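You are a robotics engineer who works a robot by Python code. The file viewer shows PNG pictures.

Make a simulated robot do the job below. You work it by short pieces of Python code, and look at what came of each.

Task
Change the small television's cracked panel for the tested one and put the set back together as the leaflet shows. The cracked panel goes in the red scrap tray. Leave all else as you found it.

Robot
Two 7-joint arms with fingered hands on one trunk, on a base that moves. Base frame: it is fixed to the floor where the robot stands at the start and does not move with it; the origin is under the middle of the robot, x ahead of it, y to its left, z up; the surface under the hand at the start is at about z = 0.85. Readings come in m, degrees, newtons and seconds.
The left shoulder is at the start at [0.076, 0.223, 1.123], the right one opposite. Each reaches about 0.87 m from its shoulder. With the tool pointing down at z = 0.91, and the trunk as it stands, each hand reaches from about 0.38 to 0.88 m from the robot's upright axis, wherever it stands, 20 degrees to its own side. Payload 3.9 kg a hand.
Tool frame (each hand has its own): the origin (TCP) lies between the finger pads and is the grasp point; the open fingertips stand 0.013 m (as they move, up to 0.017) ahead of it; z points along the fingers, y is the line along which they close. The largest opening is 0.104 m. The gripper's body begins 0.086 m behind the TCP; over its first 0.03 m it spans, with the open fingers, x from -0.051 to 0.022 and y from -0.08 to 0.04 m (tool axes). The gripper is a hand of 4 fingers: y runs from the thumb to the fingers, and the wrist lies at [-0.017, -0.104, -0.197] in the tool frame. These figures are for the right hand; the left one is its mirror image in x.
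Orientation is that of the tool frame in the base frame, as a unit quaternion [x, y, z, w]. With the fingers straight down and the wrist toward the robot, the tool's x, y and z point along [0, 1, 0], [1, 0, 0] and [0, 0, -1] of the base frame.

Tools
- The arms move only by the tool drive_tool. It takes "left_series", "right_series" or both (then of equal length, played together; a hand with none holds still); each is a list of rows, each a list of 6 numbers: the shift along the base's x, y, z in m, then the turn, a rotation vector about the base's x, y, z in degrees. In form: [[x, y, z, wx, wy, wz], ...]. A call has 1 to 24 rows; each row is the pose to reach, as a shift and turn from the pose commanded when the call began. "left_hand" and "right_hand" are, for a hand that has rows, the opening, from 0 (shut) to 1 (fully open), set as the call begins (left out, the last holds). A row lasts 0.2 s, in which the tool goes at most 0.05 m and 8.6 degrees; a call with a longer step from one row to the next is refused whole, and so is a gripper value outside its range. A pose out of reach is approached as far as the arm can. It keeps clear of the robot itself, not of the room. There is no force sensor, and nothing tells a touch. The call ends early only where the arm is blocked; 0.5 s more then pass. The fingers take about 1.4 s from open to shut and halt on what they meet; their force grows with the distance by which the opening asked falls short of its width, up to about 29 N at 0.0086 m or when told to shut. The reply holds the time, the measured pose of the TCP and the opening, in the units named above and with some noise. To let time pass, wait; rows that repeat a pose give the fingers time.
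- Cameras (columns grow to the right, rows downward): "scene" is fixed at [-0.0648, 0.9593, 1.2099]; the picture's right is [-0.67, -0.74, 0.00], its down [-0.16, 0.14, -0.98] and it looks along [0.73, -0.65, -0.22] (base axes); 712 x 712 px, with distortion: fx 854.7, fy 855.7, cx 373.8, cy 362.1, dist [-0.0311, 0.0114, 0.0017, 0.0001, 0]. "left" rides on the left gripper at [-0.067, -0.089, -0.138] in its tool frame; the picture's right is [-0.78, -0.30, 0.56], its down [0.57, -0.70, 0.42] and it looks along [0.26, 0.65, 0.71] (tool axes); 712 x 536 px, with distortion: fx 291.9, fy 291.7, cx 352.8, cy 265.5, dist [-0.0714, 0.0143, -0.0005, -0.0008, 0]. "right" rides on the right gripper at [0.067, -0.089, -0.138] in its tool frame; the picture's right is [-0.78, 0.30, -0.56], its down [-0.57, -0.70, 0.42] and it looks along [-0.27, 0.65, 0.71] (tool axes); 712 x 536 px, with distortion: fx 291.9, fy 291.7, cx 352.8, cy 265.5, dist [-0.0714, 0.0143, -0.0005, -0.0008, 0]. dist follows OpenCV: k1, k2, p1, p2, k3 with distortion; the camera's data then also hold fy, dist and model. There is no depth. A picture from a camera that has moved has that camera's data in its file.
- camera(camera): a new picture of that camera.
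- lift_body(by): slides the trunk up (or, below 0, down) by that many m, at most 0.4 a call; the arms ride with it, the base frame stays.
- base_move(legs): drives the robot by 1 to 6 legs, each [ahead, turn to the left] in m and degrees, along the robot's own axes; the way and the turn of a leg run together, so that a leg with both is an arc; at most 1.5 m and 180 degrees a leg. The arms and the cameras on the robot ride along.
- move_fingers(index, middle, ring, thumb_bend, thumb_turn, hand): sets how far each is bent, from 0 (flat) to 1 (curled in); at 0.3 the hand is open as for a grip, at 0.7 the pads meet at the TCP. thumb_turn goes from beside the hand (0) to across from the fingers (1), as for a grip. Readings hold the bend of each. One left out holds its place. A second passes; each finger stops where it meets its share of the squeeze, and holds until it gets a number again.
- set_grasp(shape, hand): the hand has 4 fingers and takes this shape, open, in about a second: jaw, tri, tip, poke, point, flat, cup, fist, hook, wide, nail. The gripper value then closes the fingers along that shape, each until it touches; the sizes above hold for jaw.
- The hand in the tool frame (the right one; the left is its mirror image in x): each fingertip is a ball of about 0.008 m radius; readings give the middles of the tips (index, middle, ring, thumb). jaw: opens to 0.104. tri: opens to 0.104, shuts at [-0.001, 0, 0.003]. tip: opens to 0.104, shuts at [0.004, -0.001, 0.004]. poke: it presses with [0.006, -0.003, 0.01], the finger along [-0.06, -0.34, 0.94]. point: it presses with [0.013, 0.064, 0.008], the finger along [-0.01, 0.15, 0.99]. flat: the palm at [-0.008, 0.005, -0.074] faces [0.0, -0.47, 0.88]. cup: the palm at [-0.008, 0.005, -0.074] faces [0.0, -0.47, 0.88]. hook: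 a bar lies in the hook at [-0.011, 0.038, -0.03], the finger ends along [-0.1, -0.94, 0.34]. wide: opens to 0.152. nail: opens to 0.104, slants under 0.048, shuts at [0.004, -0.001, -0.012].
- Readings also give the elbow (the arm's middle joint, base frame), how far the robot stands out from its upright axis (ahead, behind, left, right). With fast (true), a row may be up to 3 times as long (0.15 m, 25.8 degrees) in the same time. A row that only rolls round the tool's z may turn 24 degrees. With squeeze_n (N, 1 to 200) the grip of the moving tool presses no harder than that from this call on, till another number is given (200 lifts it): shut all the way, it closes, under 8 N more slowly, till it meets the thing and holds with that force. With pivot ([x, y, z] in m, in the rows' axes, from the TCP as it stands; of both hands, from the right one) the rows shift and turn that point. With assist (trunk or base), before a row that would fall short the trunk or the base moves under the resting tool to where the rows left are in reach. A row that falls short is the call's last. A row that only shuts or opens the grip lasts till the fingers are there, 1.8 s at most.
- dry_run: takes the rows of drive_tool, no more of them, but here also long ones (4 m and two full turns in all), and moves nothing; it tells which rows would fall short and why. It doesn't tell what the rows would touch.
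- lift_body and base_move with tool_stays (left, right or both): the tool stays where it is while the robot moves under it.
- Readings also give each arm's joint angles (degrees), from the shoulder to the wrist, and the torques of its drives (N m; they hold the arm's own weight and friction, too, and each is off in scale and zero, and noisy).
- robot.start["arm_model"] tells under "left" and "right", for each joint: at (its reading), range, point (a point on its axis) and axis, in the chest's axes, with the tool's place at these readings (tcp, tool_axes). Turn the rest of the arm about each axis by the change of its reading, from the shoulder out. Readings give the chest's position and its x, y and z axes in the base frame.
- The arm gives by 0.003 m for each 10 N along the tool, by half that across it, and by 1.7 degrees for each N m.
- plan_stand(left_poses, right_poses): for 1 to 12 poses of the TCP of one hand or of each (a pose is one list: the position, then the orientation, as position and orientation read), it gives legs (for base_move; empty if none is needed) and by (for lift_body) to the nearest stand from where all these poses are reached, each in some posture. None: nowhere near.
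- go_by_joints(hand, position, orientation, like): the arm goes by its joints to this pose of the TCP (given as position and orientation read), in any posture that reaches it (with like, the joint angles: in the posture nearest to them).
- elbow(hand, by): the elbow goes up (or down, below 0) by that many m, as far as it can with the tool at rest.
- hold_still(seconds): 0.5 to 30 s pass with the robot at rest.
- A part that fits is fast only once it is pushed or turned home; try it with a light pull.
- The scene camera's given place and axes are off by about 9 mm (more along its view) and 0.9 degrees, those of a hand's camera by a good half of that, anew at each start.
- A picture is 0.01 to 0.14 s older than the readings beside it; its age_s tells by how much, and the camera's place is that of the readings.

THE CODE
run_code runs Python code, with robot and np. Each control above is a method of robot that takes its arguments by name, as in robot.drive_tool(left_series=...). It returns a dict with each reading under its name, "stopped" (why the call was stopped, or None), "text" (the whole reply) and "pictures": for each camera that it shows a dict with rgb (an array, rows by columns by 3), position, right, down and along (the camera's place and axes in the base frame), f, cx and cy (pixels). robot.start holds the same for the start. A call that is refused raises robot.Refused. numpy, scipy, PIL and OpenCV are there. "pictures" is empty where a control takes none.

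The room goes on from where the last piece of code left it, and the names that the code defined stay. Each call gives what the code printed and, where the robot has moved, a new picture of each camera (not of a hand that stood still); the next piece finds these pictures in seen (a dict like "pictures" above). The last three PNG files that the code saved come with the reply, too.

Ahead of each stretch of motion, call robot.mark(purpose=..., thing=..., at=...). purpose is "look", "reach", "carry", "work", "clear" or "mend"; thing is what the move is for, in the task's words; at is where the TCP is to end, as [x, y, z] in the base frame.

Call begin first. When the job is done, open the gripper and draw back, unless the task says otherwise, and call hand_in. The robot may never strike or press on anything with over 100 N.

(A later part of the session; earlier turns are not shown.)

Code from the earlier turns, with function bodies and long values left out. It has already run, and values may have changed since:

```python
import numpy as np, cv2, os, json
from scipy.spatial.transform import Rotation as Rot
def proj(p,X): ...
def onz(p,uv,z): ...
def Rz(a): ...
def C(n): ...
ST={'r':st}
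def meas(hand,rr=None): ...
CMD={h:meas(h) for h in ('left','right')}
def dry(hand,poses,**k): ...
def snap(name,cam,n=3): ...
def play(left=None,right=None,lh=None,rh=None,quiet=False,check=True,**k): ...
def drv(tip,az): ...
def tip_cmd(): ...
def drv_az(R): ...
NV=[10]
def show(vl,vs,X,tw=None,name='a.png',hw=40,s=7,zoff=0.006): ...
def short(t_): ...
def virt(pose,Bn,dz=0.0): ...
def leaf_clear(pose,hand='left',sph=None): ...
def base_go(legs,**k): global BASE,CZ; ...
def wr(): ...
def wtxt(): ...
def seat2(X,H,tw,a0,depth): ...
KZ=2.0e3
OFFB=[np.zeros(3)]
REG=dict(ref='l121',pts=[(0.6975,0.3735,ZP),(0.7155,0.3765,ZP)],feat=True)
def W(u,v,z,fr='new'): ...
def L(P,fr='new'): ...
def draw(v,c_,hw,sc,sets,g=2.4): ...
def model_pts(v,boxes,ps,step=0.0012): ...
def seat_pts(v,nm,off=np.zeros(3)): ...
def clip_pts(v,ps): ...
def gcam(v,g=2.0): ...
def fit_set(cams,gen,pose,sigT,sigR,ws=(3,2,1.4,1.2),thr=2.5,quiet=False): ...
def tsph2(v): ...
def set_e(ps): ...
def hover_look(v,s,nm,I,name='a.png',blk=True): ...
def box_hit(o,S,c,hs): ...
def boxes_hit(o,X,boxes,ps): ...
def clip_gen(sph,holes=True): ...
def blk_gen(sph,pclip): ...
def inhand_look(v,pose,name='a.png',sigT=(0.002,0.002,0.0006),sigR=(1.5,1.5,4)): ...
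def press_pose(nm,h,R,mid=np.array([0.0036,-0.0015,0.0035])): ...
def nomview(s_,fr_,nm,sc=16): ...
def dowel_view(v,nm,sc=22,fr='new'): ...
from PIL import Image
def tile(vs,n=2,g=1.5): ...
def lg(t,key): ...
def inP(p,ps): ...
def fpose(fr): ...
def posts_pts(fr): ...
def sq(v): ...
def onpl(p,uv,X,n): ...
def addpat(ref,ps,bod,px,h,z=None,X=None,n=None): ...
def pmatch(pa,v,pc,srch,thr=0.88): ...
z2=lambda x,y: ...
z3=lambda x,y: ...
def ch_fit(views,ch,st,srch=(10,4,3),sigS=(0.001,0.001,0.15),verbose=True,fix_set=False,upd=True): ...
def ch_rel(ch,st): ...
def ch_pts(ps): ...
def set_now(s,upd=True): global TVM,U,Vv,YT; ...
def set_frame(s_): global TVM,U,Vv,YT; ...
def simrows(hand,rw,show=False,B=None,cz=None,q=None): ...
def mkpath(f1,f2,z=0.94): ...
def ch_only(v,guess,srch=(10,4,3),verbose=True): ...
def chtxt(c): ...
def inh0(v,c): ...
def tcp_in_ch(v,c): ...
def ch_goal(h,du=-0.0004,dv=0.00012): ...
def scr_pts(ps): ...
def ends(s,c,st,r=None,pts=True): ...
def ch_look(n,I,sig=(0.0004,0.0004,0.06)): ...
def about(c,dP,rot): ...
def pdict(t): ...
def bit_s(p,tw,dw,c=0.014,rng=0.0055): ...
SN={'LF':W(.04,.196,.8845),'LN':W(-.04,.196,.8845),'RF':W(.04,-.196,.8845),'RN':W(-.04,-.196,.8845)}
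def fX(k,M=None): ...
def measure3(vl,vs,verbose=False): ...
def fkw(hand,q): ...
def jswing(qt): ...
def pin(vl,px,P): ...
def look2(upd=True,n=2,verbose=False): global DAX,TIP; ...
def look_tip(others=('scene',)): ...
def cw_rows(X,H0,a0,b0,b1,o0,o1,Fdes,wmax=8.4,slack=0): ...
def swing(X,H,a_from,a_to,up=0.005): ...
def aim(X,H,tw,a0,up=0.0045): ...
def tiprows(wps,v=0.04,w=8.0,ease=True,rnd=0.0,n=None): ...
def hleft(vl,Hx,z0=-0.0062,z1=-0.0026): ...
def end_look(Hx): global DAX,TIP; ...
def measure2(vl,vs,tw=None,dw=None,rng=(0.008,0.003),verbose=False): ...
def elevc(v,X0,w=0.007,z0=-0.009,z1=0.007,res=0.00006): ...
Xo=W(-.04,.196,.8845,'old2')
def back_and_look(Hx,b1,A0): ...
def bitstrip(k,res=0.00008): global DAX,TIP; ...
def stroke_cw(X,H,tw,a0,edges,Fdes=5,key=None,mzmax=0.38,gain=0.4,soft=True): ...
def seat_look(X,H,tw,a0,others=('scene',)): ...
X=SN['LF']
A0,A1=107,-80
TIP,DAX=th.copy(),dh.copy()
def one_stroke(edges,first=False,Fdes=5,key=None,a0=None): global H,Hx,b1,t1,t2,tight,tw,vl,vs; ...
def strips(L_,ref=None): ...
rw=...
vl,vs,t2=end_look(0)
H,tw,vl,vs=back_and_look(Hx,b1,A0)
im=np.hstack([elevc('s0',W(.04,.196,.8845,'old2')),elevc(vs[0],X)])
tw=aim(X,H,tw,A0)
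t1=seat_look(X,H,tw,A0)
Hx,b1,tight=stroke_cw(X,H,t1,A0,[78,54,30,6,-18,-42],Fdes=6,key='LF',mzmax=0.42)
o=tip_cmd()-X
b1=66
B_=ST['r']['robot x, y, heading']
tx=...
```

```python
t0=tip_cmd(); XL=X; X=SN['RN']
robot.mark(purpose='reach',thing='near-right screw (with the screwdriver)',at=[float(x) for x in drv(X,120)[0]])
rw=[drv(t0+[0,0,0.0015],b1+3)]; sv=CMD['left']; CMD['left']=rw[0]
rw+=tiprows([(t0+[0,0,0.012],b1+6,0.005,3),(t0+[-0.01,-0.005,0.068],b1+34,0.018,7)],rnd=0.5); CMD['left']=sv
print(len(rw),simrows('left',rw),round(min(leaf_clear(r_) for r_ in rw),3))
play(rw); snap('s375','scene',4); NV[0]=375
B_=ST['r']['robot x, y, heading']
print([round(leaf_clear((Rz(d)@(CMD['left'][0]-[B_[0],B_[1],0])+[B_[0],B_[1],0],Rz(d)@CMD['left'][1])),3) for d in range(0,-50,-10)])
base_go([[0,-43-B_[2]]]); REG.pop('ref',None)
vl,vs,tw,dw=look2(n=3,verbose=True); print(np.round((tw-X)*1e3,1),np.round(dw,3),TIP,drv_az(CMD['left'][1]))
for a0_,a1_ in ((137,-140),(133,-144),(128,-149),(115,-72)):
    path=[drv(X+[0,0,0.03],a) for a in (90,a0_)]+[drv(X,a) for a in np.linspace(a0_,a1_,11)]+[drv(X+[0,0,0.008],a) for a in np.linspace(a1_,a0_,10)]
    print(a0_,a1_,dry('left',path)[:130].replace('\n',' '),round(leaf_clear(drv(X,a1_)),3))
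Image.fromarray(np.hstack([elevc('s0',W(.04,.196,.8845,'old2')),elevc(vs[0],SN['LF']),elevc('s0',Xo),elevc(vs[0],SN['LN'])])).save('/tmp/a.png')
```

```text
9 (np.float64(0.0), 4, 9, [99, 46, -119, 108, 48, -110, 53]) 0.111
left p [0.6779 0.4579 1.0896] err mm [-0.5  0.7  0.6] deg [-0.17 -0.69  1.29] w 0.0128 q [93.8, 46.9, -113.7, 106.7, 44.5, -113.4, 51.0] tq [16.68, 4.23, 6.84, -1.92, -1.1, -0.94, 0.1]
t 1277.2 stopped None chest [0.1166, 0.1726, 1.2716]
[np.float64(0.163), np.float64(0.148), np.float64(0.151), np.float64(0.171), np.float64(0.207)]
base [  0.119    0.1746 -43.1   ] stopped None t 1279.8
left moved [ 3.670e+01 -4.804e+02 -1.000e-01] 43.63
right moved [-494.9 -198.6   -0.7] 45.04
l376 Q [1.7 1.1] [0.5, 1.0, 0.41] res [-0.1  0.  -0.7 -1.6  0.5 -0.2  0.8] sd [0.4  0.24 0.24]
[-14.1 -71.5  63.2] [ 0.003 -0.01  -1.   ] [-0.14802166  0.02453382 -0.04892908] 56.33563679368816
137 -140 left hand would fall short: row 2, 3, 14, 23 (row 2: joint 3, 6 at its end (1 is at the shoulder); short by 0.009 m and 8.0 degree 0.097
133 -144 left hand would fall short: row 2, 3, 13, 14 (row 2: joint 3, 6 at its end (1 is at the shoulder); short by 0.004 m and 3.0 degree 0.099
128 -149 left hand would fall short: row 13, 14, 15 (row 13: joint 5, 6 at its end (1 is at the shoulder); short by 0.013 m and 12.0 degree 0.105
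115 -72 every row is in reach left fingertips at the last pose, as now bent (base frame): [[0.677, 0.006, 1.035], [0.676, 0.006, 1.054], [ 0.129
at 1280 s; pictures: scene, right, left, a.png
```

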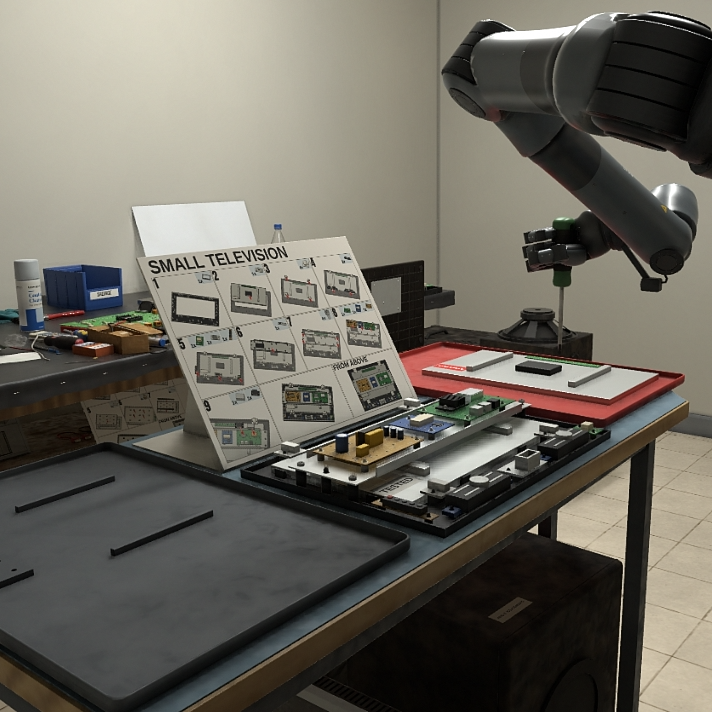

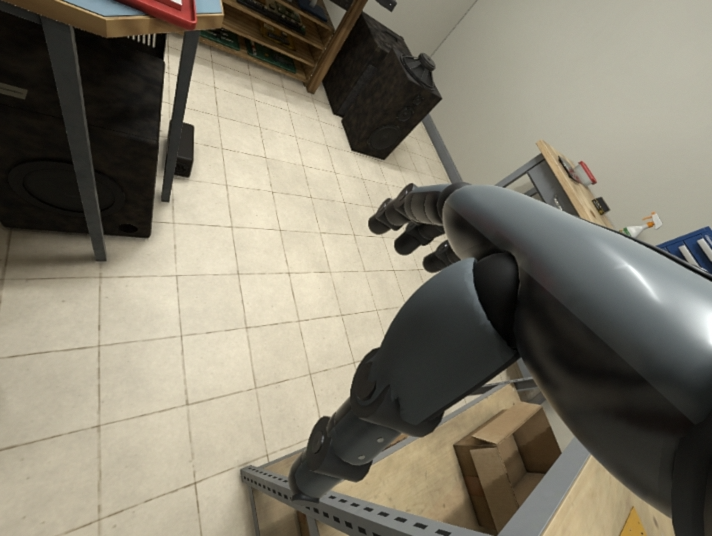

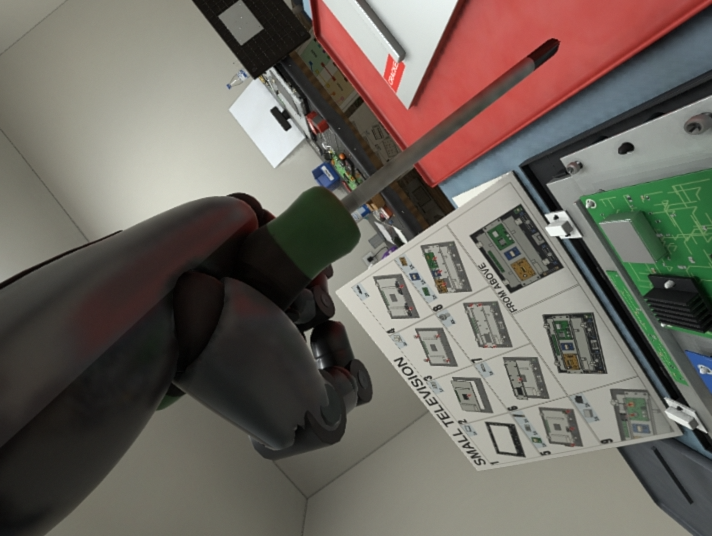

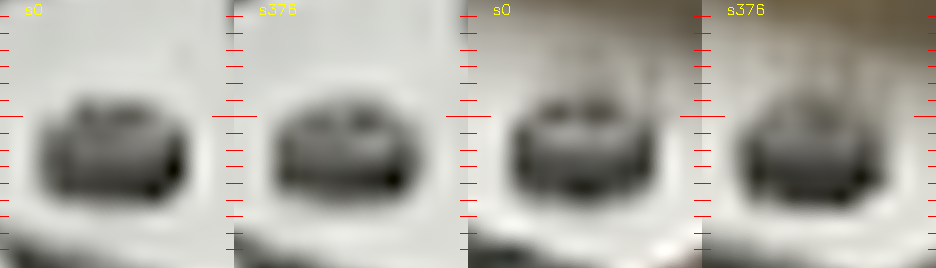

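```python
A0,A1=90,-97; H=0.00325
rw=tiprows([(X+[-0.002,-0.012,0.026],84,0.018,6),(X+[0,0,H+0.007],A0,0.006,3)],rnd=0.6)
print(len(rw),simrows('left',rw),round(min(leaf_clear(r_) for r_ in rw),3))
play(rw)
print(dry('left',[drv(X,a) for a in np.linspace(A0,A1-8,10)]+[drv(X+[0,0,0.008],a) for a in np.linspace(A1,A0+5,10)])[:100])
vl,vs,tw,dw=look2(n=3,verbose=True); print(np.round((tw-X)*1e3,1),np.round(dw,3),TIP)
show(vl,vs,X+[0,0,H],tw)
```

```text
10 (np.float64(0.0), 2, 7, [105, 33, -135, 96, 91, -107, 73]) 0.193
left p [0.6912 0.0607 1.0347] err mm [ 0.2 -1.7 -0.6] deg [ 0.05 -0.3  -0.26] w 0.0128 q [100.2, 37.1, -128.6, 95.8, 84.7, -112.4, 72.7] tq [17.54, 4.25, 4.54, -3.07, -0.78, -1.13, 0.06]
t 1282.7 stopped None chest [0.1155, 0.1725, 1.2722]
every row is in reach
left fingertips at the last pose, as now bent (base frame): [[0.683, 0.008, 1.
l377 Q [1.6 1.1] [0.44, 1.0, 0.57] res [ 0.   0.  -0.5  0.1  0.3  0.2  0.2] sd [0.31 0.27 0.23]
[1.6 0.5 8.7] [ 0.006 -0.001 -1.   ] [-0.14927969  0.02630255 -0.04754832]
at 1283 s; pictures: scene, left, a.png
```

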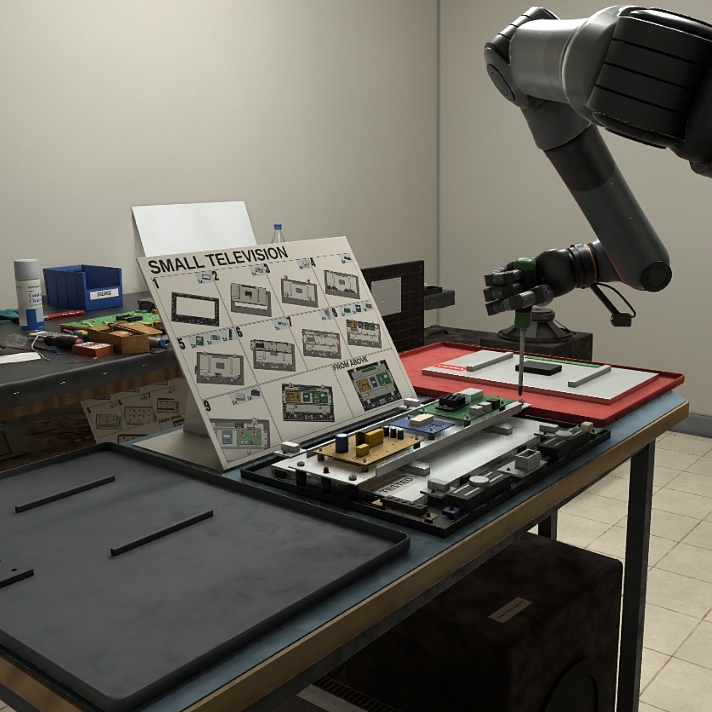

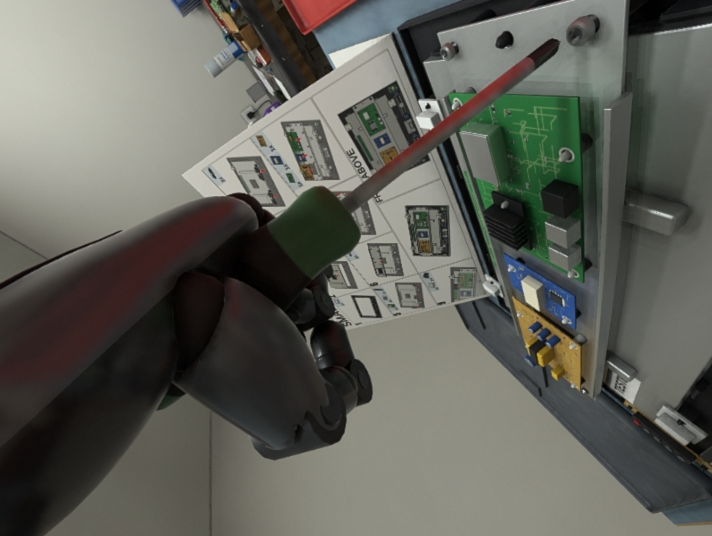

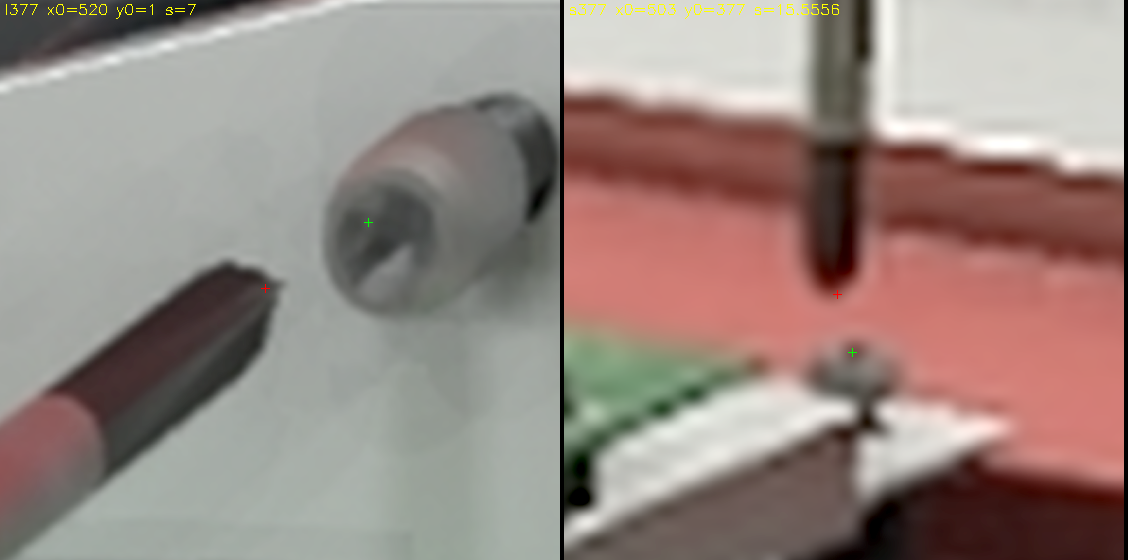

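```python
Xn=onz(C(vl),(520+387/7-.5,1+243/7-.5),0.8845+H); print(np.round((L(Xn)-L(X))*1e3,2), np.round(proj(C(vs[0]),Xn)-proj(C(vs[0]),X+[0,0,H]),2))
X=np.r_[Xn[:2],0.8845]; SN['RN']=X
REG['ref']=vl; REG['pts']=[tuple(onz(C(vl),p_,z_)) for p_,z_ in [((505,40),0.883),((566,155),0.8935),((578,97),0.8925),((540,110),0.8925)]]
robot.mark(purpose='work',thing='near-right screw',at=[float(x) for x in drv(X,A0)[0]])
STR=[]; OFFB[0]=np.zeros(3)
one_stroke([-4,A1],first=True,key='RN')
for i in range(2):
    if one_stroke([-4,A1],key='RN'): break
XoRN=W(*L(X),'old2'); strips(STR,XoRN); set_now(vs[0],upd=False); print(ST['r']['left_joint angles'])
```

```text
[-0.98  1.15  3.25] [0.21 0.27]
seat [-0.1 -0.1 -1.6] F [0.4 0.3 3.3] Mz -0.04
-4: F [ 2. -0.  7.] Mz -0.03 | -97: F [-0. -1.  6.] Mz 0.16
   end tip [ 1.1 -2.4 -3.1]
   l380 tip-head [-1.7 -0.8  6.2] TIP [-0.1487  0.0247 -0.0472] t 1296.6
seat [-0.2 -0.3 -2.6] F [-0.2  0.9  3.4] Mz 0.10
-4: F [1. 0. 6.] Mz -0.02 | -97: F [-0. -2.  6.] Mz 0.06
   end tip [ 0.4 -1.2 -2.5]
   l383 tip-head [-0.3 -5.3  5.3] TIP [-0.1489  0.0236 -0.0486] t 1310.1
  re-aimed [-0.1 -1.2  6.9] [-0.1493  0.0238 -0.0484]
seat [-0.2 -0.  -2.4] F [-0.1  0.5  4.1] Mz 0.02
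-4: F [1. 1. 6.] Mz -0.00 | -97: F [-1. -1.  5.] Mz 0.11
   end tip [ 0.5 -1.3 -2.8]
[('l379', 2.85, np.float64(2.8)), ('l382', 2.45, np.float64(2.94)), ('l386', 2.05, np.float64(2.29))]
set shift mm [0.07 0.15] deg -0.035
[91.2, 63.3, -128.0, 70.5, -151.9, -77.2, 140.4]
at 1318 s; pictures: scene, left, a.png
```

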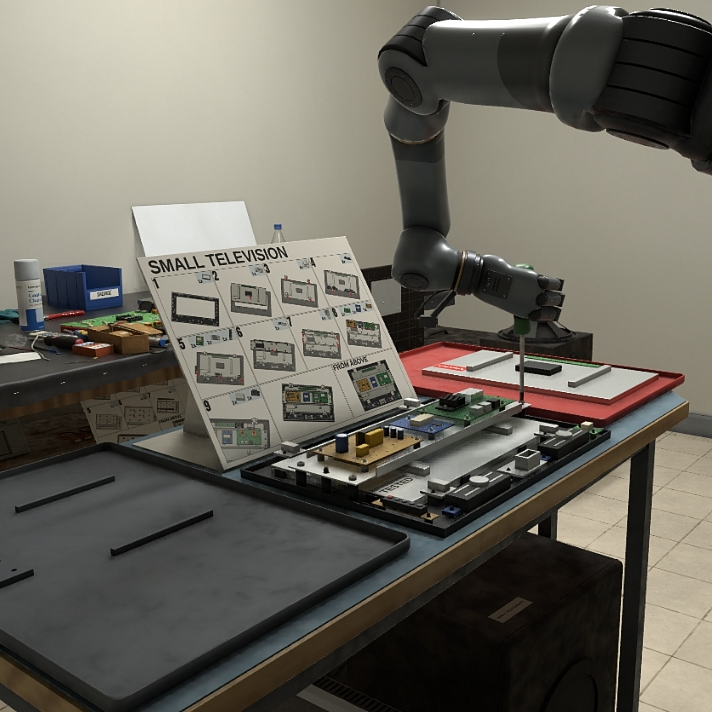

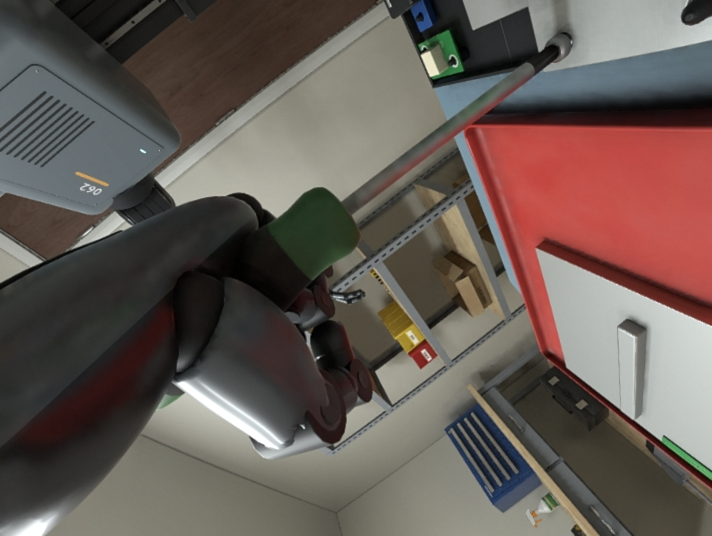

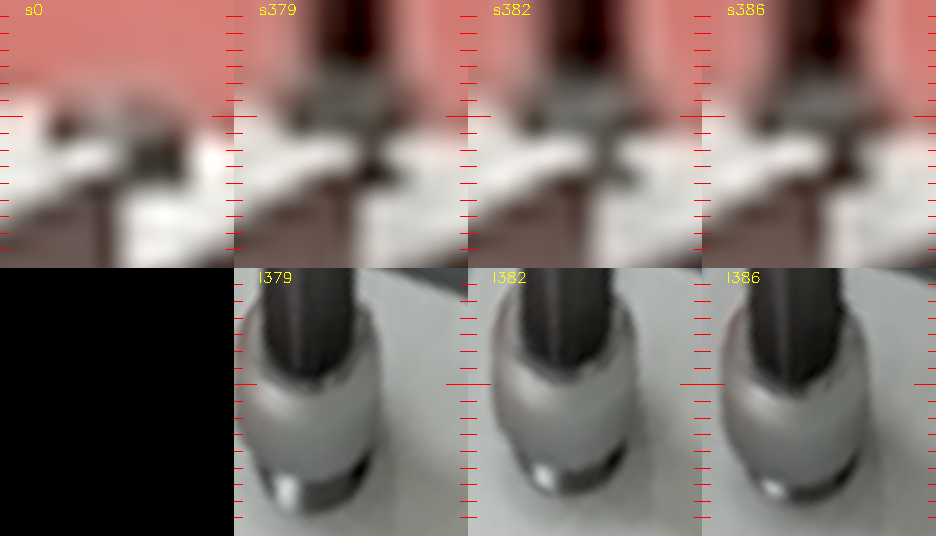

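```python
for i in range(4):
    if one_stroke([-4,A1],key='RN'): break
strips(STR[-5:],XoRN); set_now(vs[0],upd=False); print(ST['r']['left_joint angles'],Hx,tight)
```

```text
l387 tip-head [-4.2 -0.4  6.3] TIP [-0.1493  0.0233 -0.0488] t 1324.0
  re-aimed [ 0.2 -2.   7.1] [-0.1494  0.0235 -0.0486]
seat [ 0.  -0.2 -2.4] F [-0.4  0.8  3.5] Mz 0.08
-4: F [1. 0. 6.] Mz -0.01 | -97: F [-0. -0.  3.] Mz 0.04
   end tip [ 0.7 -1.9 -3.2]
   l391 tip-head [-4.2 -6.7  4.7] TIP [-0.1513  0.0196 -0.053 ] t 1337.8
  re-aimed [ 0.2 -0.1  6.7] [-0.1521  0.0207 -0.0519]
seat [-0.6 -0.6 -0.6] F [-0.3  0.9  4.7] Mz 0.04
-4: F [ 1. -0.  4.] Mz -0.02 | -97: F [-0. -1.  6.] Mz 0.11
   end tip [ 0.2 -0.3 -2.7]
   l395 tip-head [2.4 1.1 5. ] TIP [-0.1507  0.0215 -0.0502] t 1352.8
seat [-0.4 -0.3 -2.5] F [0.8 1.4 2.9] Mz 0.03
-4: F [-0. -0.  6.] Mz 0.03 | -97: F [-0. -0.  8.] Mz 0.13
   end tip [ 0.7 -0.7 -2.7]
   l398 tip-head [2.1 3.7 3.7] TIP [-0.1504  0.0214 -0.0484] t 1367.5
  re-aimed [-0.3 -0.8  6.4] [-0.1506  0.0215 -0.0482]
seat [-0.2 -0.1 -2.2] F [ 0.2  0.2 -0.7] Mz 0.06
-4: F [ 2. -1.  7.] Mz -0.06 | -97: F [ 0. -1.  4.] Mz -0.02
   end tip [ 0.1 -0.9 -3. ]
[('l386', 2.05, np.float64(2.29)), ('l390', 1.65, np.float64(1.5)), ('l394', 1.25, np.float64(1.58)), ('l397', 0.85, np.float64(1.15)), ('l401', 0.45, np.float64(0.49))]
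set shift mm [0.03 0.15] deg -0.044
[91.9, 62.6, -129.7, 70.7, -149.8, -77.9, 139.7] 0.0004499999999999988 False
at 1375 s; pictures: scene, left, a.png
```

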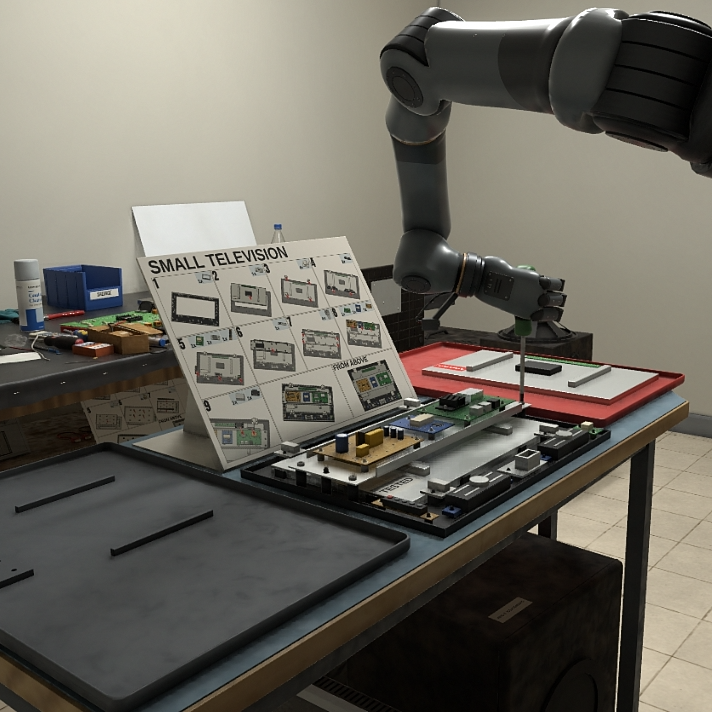

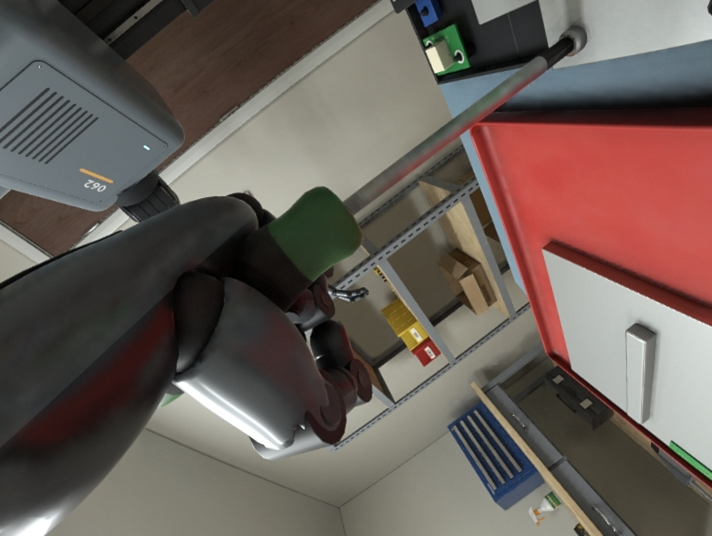

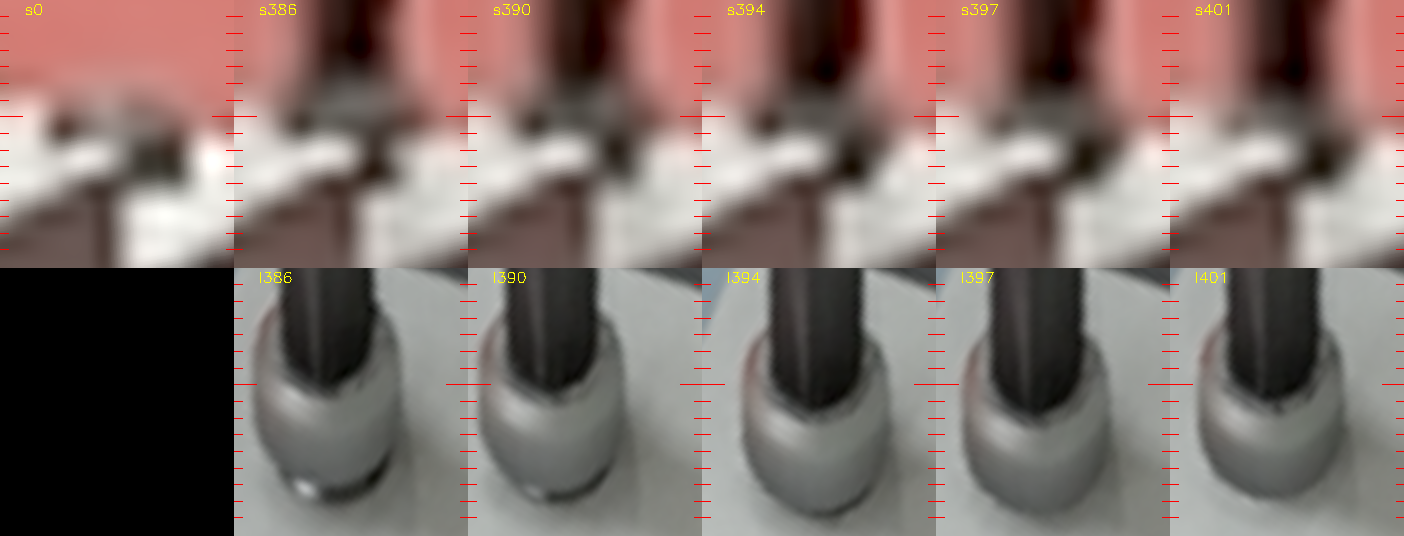

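```python
def steps(a0,a1,first=47):
    a=a0-first; yield a
    while a>a1+0.5:
        Mz=wr()[1]; a=max(a-(47 if Mz<0.17 else 24),a1)
        if a-a1<9: a=a1
        yield a
def last_stroke(key,first=47,mzmax=0.46):
    global H,Hx,tw,vl,vs,b1,tight,t1,t2
    H,tw,vl,vs=back_and_look(max(Hx,0),b1,A0); tw=aim(X,H,tw,A0); t1=seat_look(X,H,tw,A0)
    Hx,b1,tight=stroke_cw(X,H,t1,A0,steps(A0,A1,first),Fdes=5.5,key=key,mzmax=mzmax)
    if not tight: vl,vs,t2=end_look(max(Hx,0)); STR.append((vl,vs[0],Hx,(t2-X)[2]))
    return tight
Hx=0.00055
last_stroke('RN',94)
if not tight: last_stroke('RN',47 if wr()[1]<0.2 else 28)
strips(STR[-4:],XoRN); set_now(vs[0],upd=False); print(b1,Hx,tight)
```

```text
l402 tip-head [-0.8 -1.4  5.3] TIP [-0.1508  0.0206 -0.0497] t 1383.0
seat [-5.5 -5.1 -3. ] F [-0.5 -0.6 -0.6] Mz 0.12
seat [3.5 2.3 0.5] F [-0.   2.8 11. ] Mz 0.02
seat [1.4 1.5 0.2] F [0.1 1.3 5.7] Mz 0.02
Traceback (most recent call last):
  File "code411", line 14, in <module>
    last_stroke('RN',94)
    ~~~~~~~~~~~^^^^^^^^^
  File "code411", line 9, in last_stroke
    H,tw,vl,vs=back_and_look(max(Hx,0),b1,A0); tw=aim(X,H,tw,A0); t1=seat_look(X,H,tw,A0)
                                                                     ~~~~~~~~~^^^^^^^^^^^
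  File "code399", line 26, in seat_look
    if i==2 or np.linalg.norm(e)>0.012: raise RuntimeError('missed the head')
                                        ^^^^^^^^^^^^^^^^^^^^^^^^^^^^^^^^^^^^^
RuntimeError: missed the head
at 1387 s; pictures: scene, left
```

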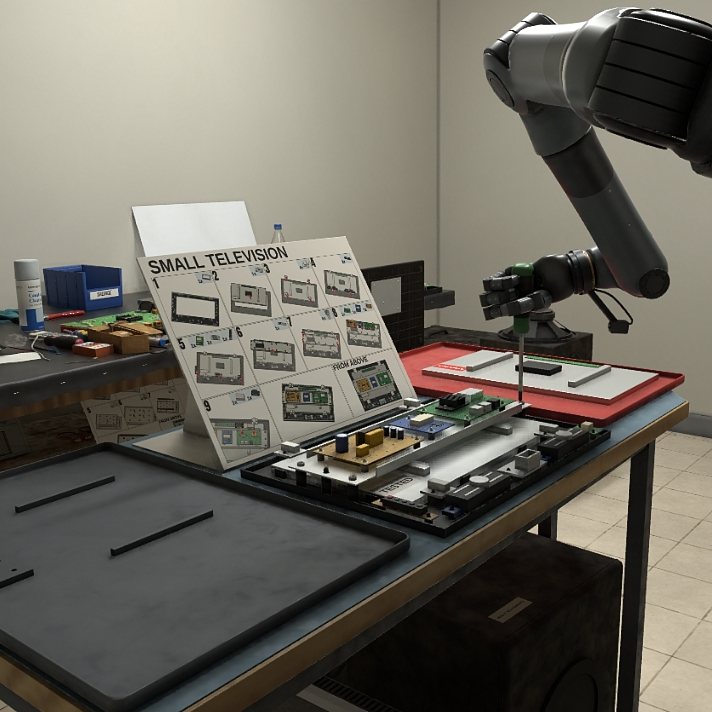

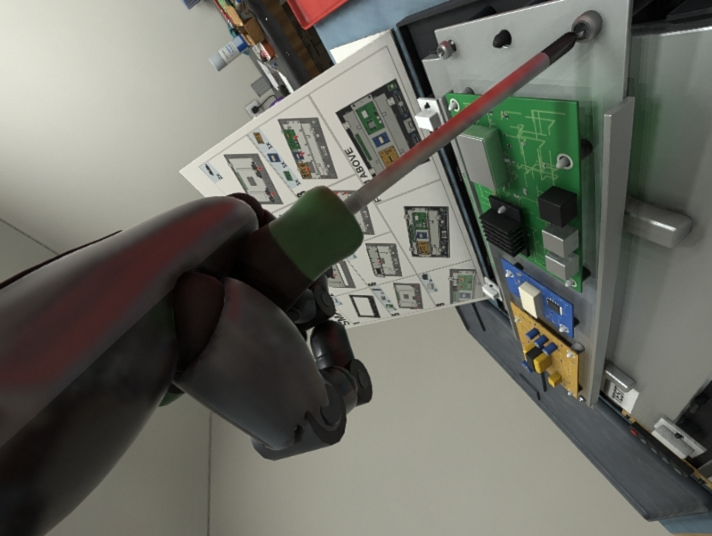

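```python
robot.mark(purpose='mend',thing='bit on the rim of the near-right screw',at=[float(x) for x in drv(X,A0)[0]])
vl,vs,t1,d1=look2(True,verbose=True); print(np.round((t1-X)*1e3,1),np.round(d1,3),TIP)
t0=tip_cmd(); Fw,_=wr(); e=(t1-X)*[1,1,0]; oz=t0[2]-(t1[2]-max(Fw[2],0)/KZ); zt=X[2]+H+oz; P=t0-e+Fw*[1,1,0]/2400; print(np.round((t0-X)*1e3,1),oz,Fw)
play([drv(np.r_[t0[:2],zt+0.0015],A0),drv(np.r_[P[:2],zt+0.0015],A0),drv(np.r_[P[:2],zt+0.001],A0),drv(np.r_[P[:2],zt-0.0015],A0),drv(np.r_[P[:2],zt-0.0035],A0)],quiet=True,check=False)
vl,vs,t1=look_tip(); print('seat',np.round((t1-X-[0,0,H])*1e3,1),wtxt()); show(vl,vs,X+[0,0,H],t1)
```

```text
l406 Q [1.6 1.1] [0.45, 1.0, 0.44] res [-0.   0.   0.2 -0.3 -0.1 -0.1 -0.1] sd [0.3  0.27 0.23]
[1.5 1.5 0.7] [ 0.001 -0.008 -1.   ] [-0.15116647  0.01996688 -0.04974402]
[ 2.5  1.7 -2.2] -0.00013935292680711253 [0.06828219 1.33986118 5.67973039]
seat [-6.2 -4.5 -3.8] F [-0.5  0.1  1.4] Mz 0.02
at 1389 s; pictures: scene, left, a.png
```

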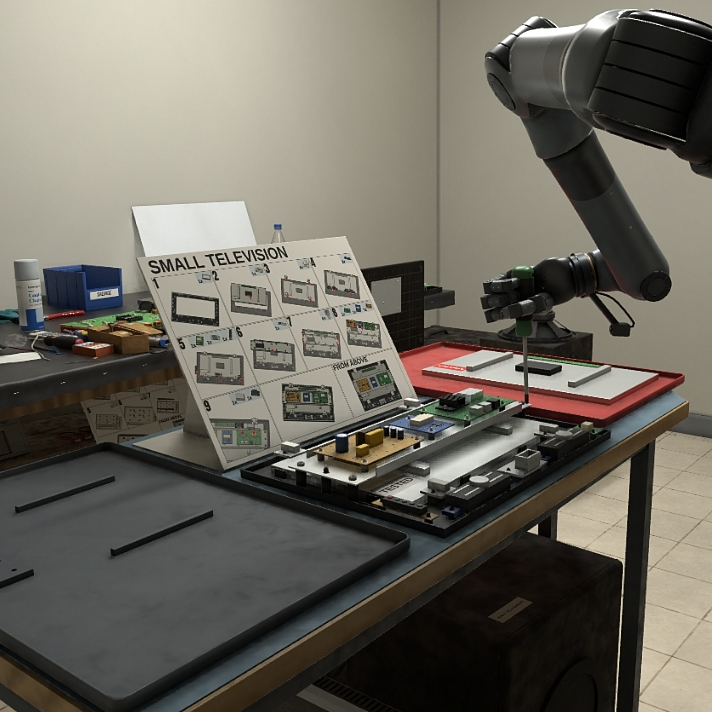

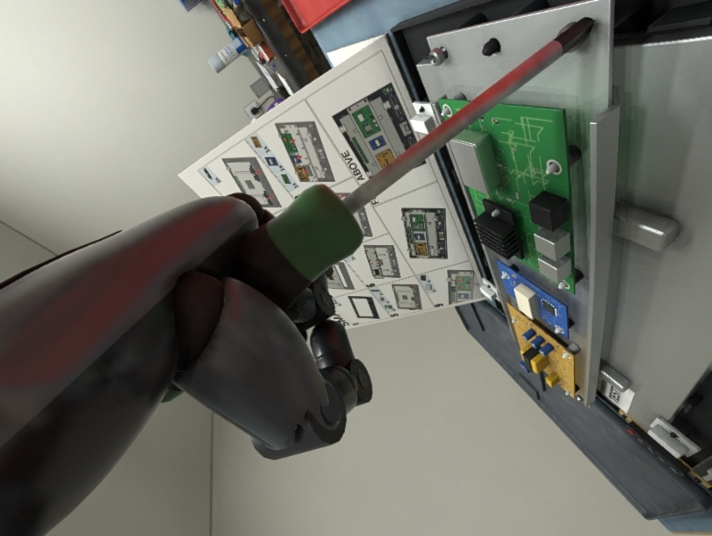

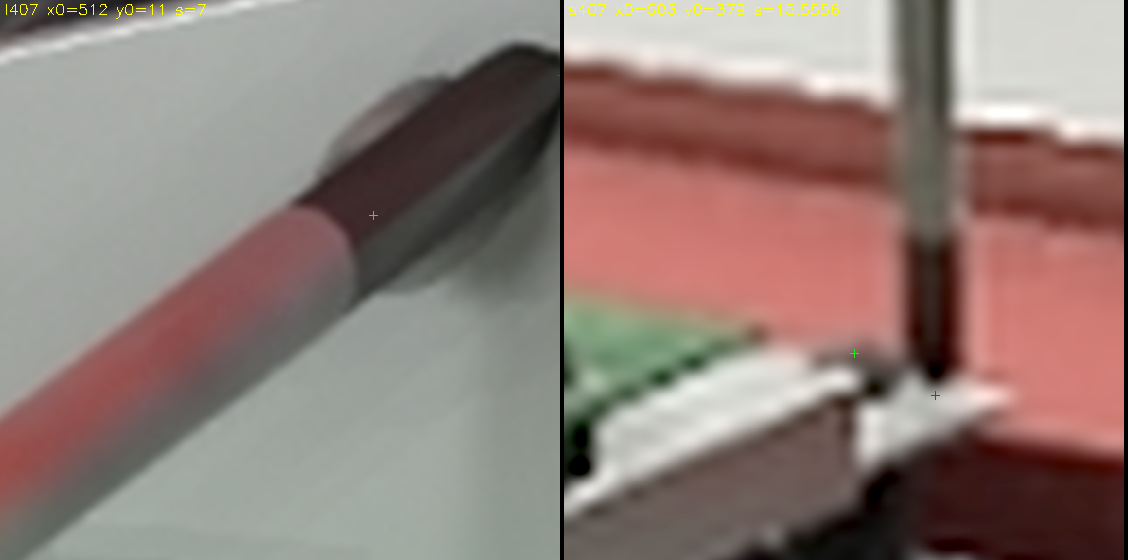

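```python
def recentre(X,H,a0,tries=4):
    """bit off the head or on its rim: up, across, look, and down only when it is seen over the recess"""
    for i in range(tries):
        vl,vs,t1,d1=look2(True); e=(t1-X)*[1,1,0]; Fw,_=wr(); t0=tip_cmd(); oz=t0[2]-(t1[2]-(max(Fw[2],0)/KZ if t1[2]-X[2]-H<0.001 else 0)); zt=X[2]+H+oz; hz=t1[2]-X[2]-H
        print('  tip',np.round((t1-X-[0,0,H])*1e3,1),np.round(TIP,4))
        if np.linalg.norm(e)<0.0017 and hz<-0.0008: return t1
        if np.linalg.norm(e)<0.0024 and hz>0.001:
            P=t0-e*0.9; play([drv(np.r_[P[:2],z_],a0) for z_ in np.linspace(t0[2]-0.0007,zt-0.0036,5)],quiet=True,check=False)
        else:
            P=t0-e*0.95; n=max(2,int(np.linalg.norm(e)/0.002)); up=[drv(np.r_[t0[:2],z_],a0) for z_ in np.linspace(t0[2],zt+0.003,4)[1:]] if hz<0.002 else []
            play(up+[drv(np.r_[(t0+(P-t0)*(0.5-0.5*np.cos(np.pi*k/(n+1))))[:2],zt+0.003],a0) for k in range(1,n+2)],quiet=True,check=False)
    vl,vs,t1,d1=look2(True); print('  tip',np.round((t1-X-[0,0,H])*1e3,1))
    if np.linalg.norm((t1-X)[:2])<0.0017 and t1[2]-X[2]-H<-0.0008: return t1
    raise RuntimeError('missed the head')
def seat_look(X,H,tw,a0,others=('scene',)):
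    seat2(X,H,tw,a0,0.0037)
    vl,vs,t1=look_tip(others); e=(t1-X)*[1,1,0]; print('seat %s %s'%(np.round((t1-X-[0,0,H])*1e3,1),wtxt()))
    return t1 if np.linalg.norm(e)<0.0017 else recentre(X,H,a0)
t1=recentre(X,H,A0); print(wtxt())
robot.mark(purpose='work',thing='near-right screw',at=[float(x) for x in drv(X,A1)[0]])
Hx,b1,tight=stroke_cw(X,H,t1,A0,steps(A0,A1,94),Fdes=5.5,key='RN',mzmax=0.46)
vl,vs,t2=end_look(max(Hx,0)); STR.append((vl,vs[0],Hx,(t2-X)[2])); strips(STR[-4:],XoRN); print(b1,Hx,tight)
```

```text
tip [-6.1 -4.5 -3.8] [-0.1524  0.0145 -0.0547]
  tip [6.7 5.5 5. ] [-0.151   0.0203 -0.0502]
  tip [1.2 2.1 2.5] [-0.1506  0.0204 -0.0491]
  tip [-1.3 -1.5  3.4] [-0.1512  0.0193 -0.0499]
  tip [-0.1  0.1 -3. ]
F [0.4 2.4 7.2] Mz -0.02
-4: F [ 1. -0.  7.] Mz -0.03 | -51: F [-0.  1.  3.] Mz 0.04 | -97: F [-1. -1.  7.] Mz 0.06
   end tip [ 0.  -1.9 -2.6]
[('l394', 1.25, np.float64(1.58)), ('l397', 0.85, np.float64(1.15)), ('l401', 0.45, np.float64(0.49)), ('l413', 0.15, np.float64(0.54))]
-97 0.00014999999999999996 False
at 1401 s; pictures: scene, left, a.png
```

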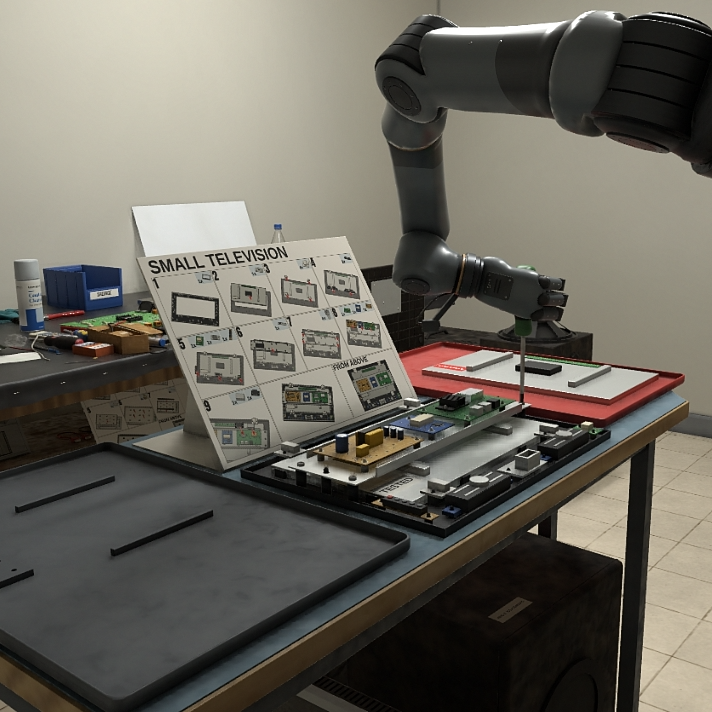

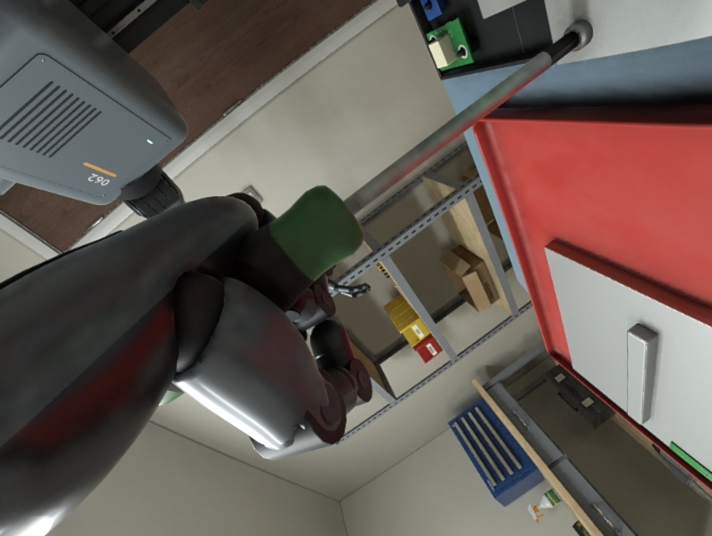

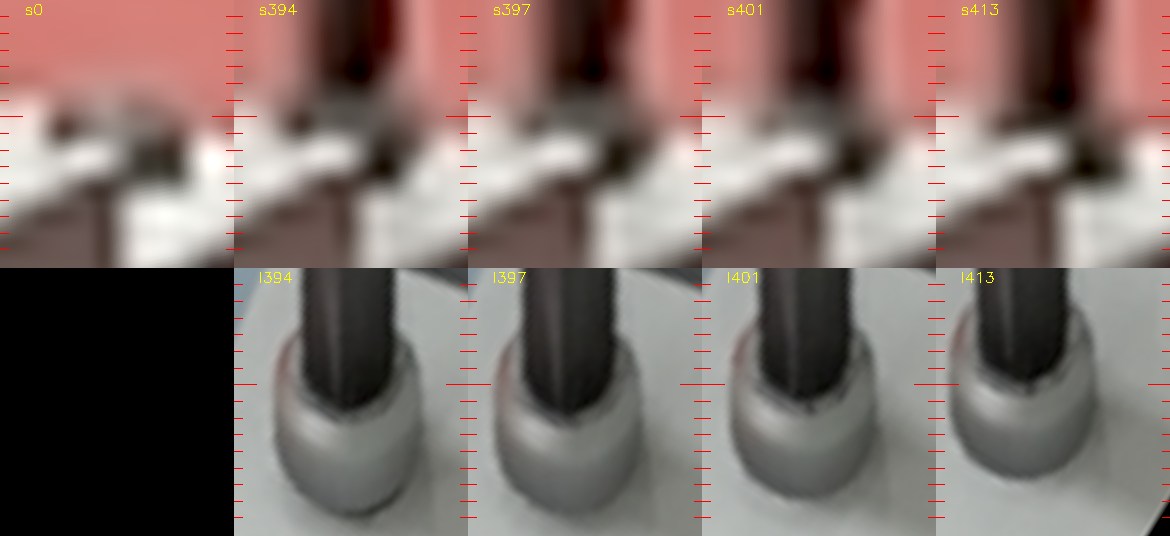

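```python
last_stroke('RN',47)
if not tight: last_stroke('RN',47 if wr()[1]<0.2 else 28)
snap('s%d'%(NV[0]+1),'scene',4); NV[0]+=1; set_now('s%d'%NV[0],upd=False); print(b1,Hx,tight)
Image.fromarray(np.hstack([elevc('s0',XoRN),elevc('s413',X),elevc('s%d'%NV[0],X)])).save('/tmp/a.png')
```

```text
l414 tip-head [5.1 3.5 6. ] TIP [-0.1507  0.0233 -0.047 ] t 1407.4
  re-aimed [ 0.5 -0.1  6.2] [-0.1502  0.022  -0.0479]
seat [ 0.1  0.  -2.8] F [0.  1.2 4.1] Mz -0.03
43: F [ 3.  2. 11.] Mz 0.00 | -4: F [ 0. -0.  6.] Mz 0.13 | -51: F [ 1. -1.  5.] Mz 0.37 | -75: F [ 0. -2.  4.] Mz 0.55
set shift mm [0.04 0.17] deg -0.036
-75 -0.00020111111111111116 True
at 1416 s; pictures: scene, left, a.png
```

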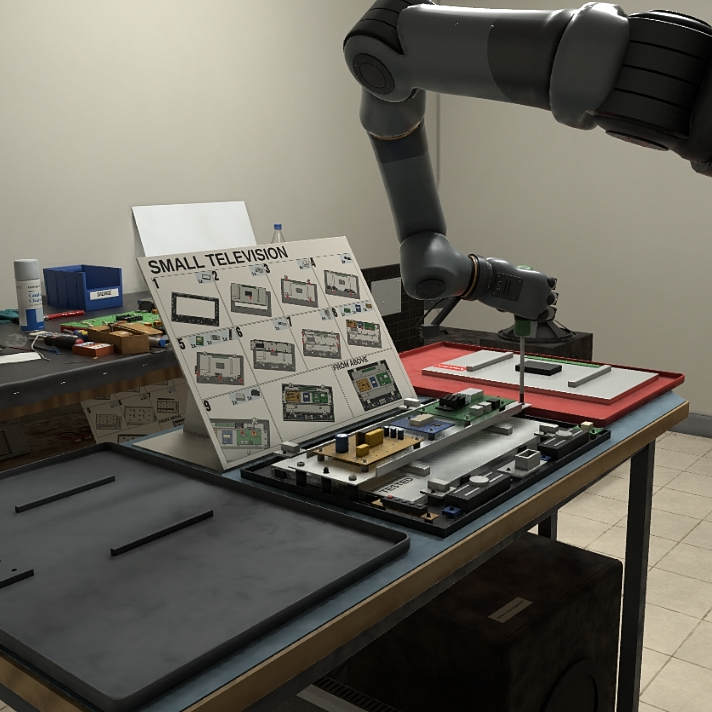

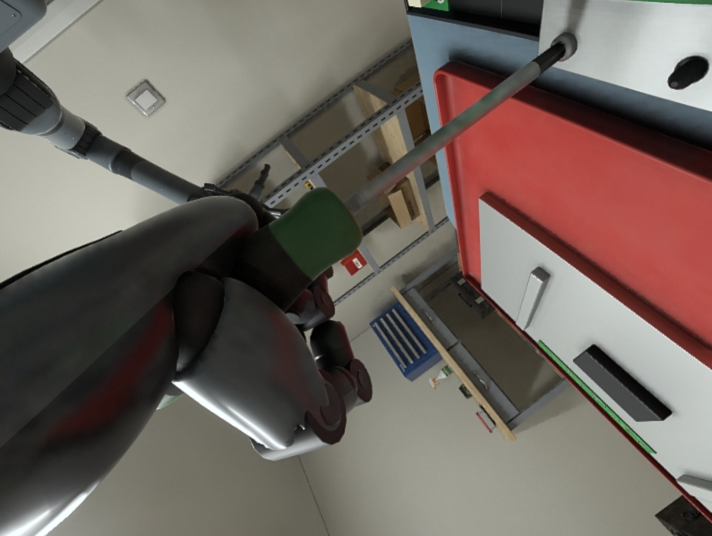

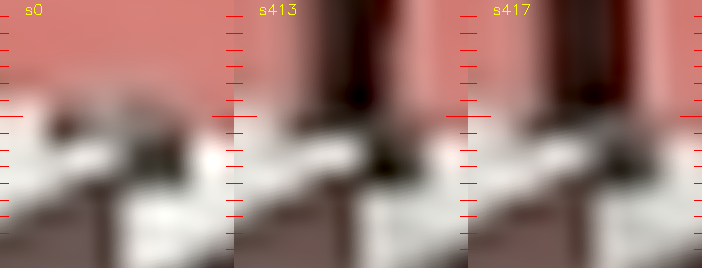

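```python
XL=X; X=W(0.04-0.0009,-0.196+0.0011,0.8845); H=0.00325; A0,A1=117,-70; t0=tip_cmd()
robot.mark(purpose='reach',thing='far-right screw (with the screwdriver)',at=[float(x) for x in drv(X,A0)[0]])
rw=[drv(t0+[0,0,0.0015],b1+3)]; sv=CMD['left']; CMD['left']=rw[0]
rw+=tiprows([(t0+[0,0,0.012],b1+6,0.005,3),(XL+(X-XL)*0.1+[0,-0.003,0.020],b1+30,0.012,8.3),(XL+(X-XL)*0.5+[0,-0.004,0.02],20,0.012,8.3),(X+[0,0,0.017],A0-12,0.012,8.3),(X+[0,0,H+0.007],A0,0.004,5)],rnd=0.6); CMD['left']=sv
print(len(rw),simrows('left',rw),round(min(leaf_clear(r_) for r_ in rw),3))
play(rw); REG.pop('ref',None)
print(dry('left',[drv(X,a) for a in np.linspace(A0,A1-8,10)]+[drv(X+[0,0,0.008],a) for a in np.linspace(A1,A0+5,10)])[:100],leaf_clear(drv(X,A1)))
vl,vs,tw,dw=look2(n=3,verbose=True); print(np.round((tw-X)*1e3,1),np.round(dw,3),TIP)
show(vl,vs,X+[0,0,H],tw)
Image.fromarray(np.hstack([elevc('s0',XoRN),elevc(vs[0],XL)])).save('/tmp/b.png')
```

```text
28 (np.float64(0.0), 2, 20, [95, 26, -140, 60, 108, -113, 63]) 0.128
left p [0.7339 0.0708 1.0369] err mm [-2.1 -0.9  0.3] deg [ 0.08 -0.15 -0.31] w 0.0129 q [94.4, 28.0, -136.1, 60.9, 104.9, -114.8, 63.3] tq [20.05, 5.77, 2.23, -4.7, -1.12, -1.0, 0.12]
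t 1423.6 stopped None chest [0.1155, 0.1725, 1.2721]
every row is in reach
left fingertips at the last pose, as now bent (base frame): [[0.753, 0.02, 1.0 0.06187734544152004
l418 Q [1.6 1.1] [0.49, 1.0, 0.35] res [ 0.   0.  -0.1 -0.4  0.   0.1  0.2] sd [0.24 0.33 0.22]
[-0.7 -1.4 11.5] [-0.002 -0.01  -1.   ] [-0.15031275  0.02169816 -0.04831332]
at 1424 s; pictures: scene, left, a.png, b.png
```

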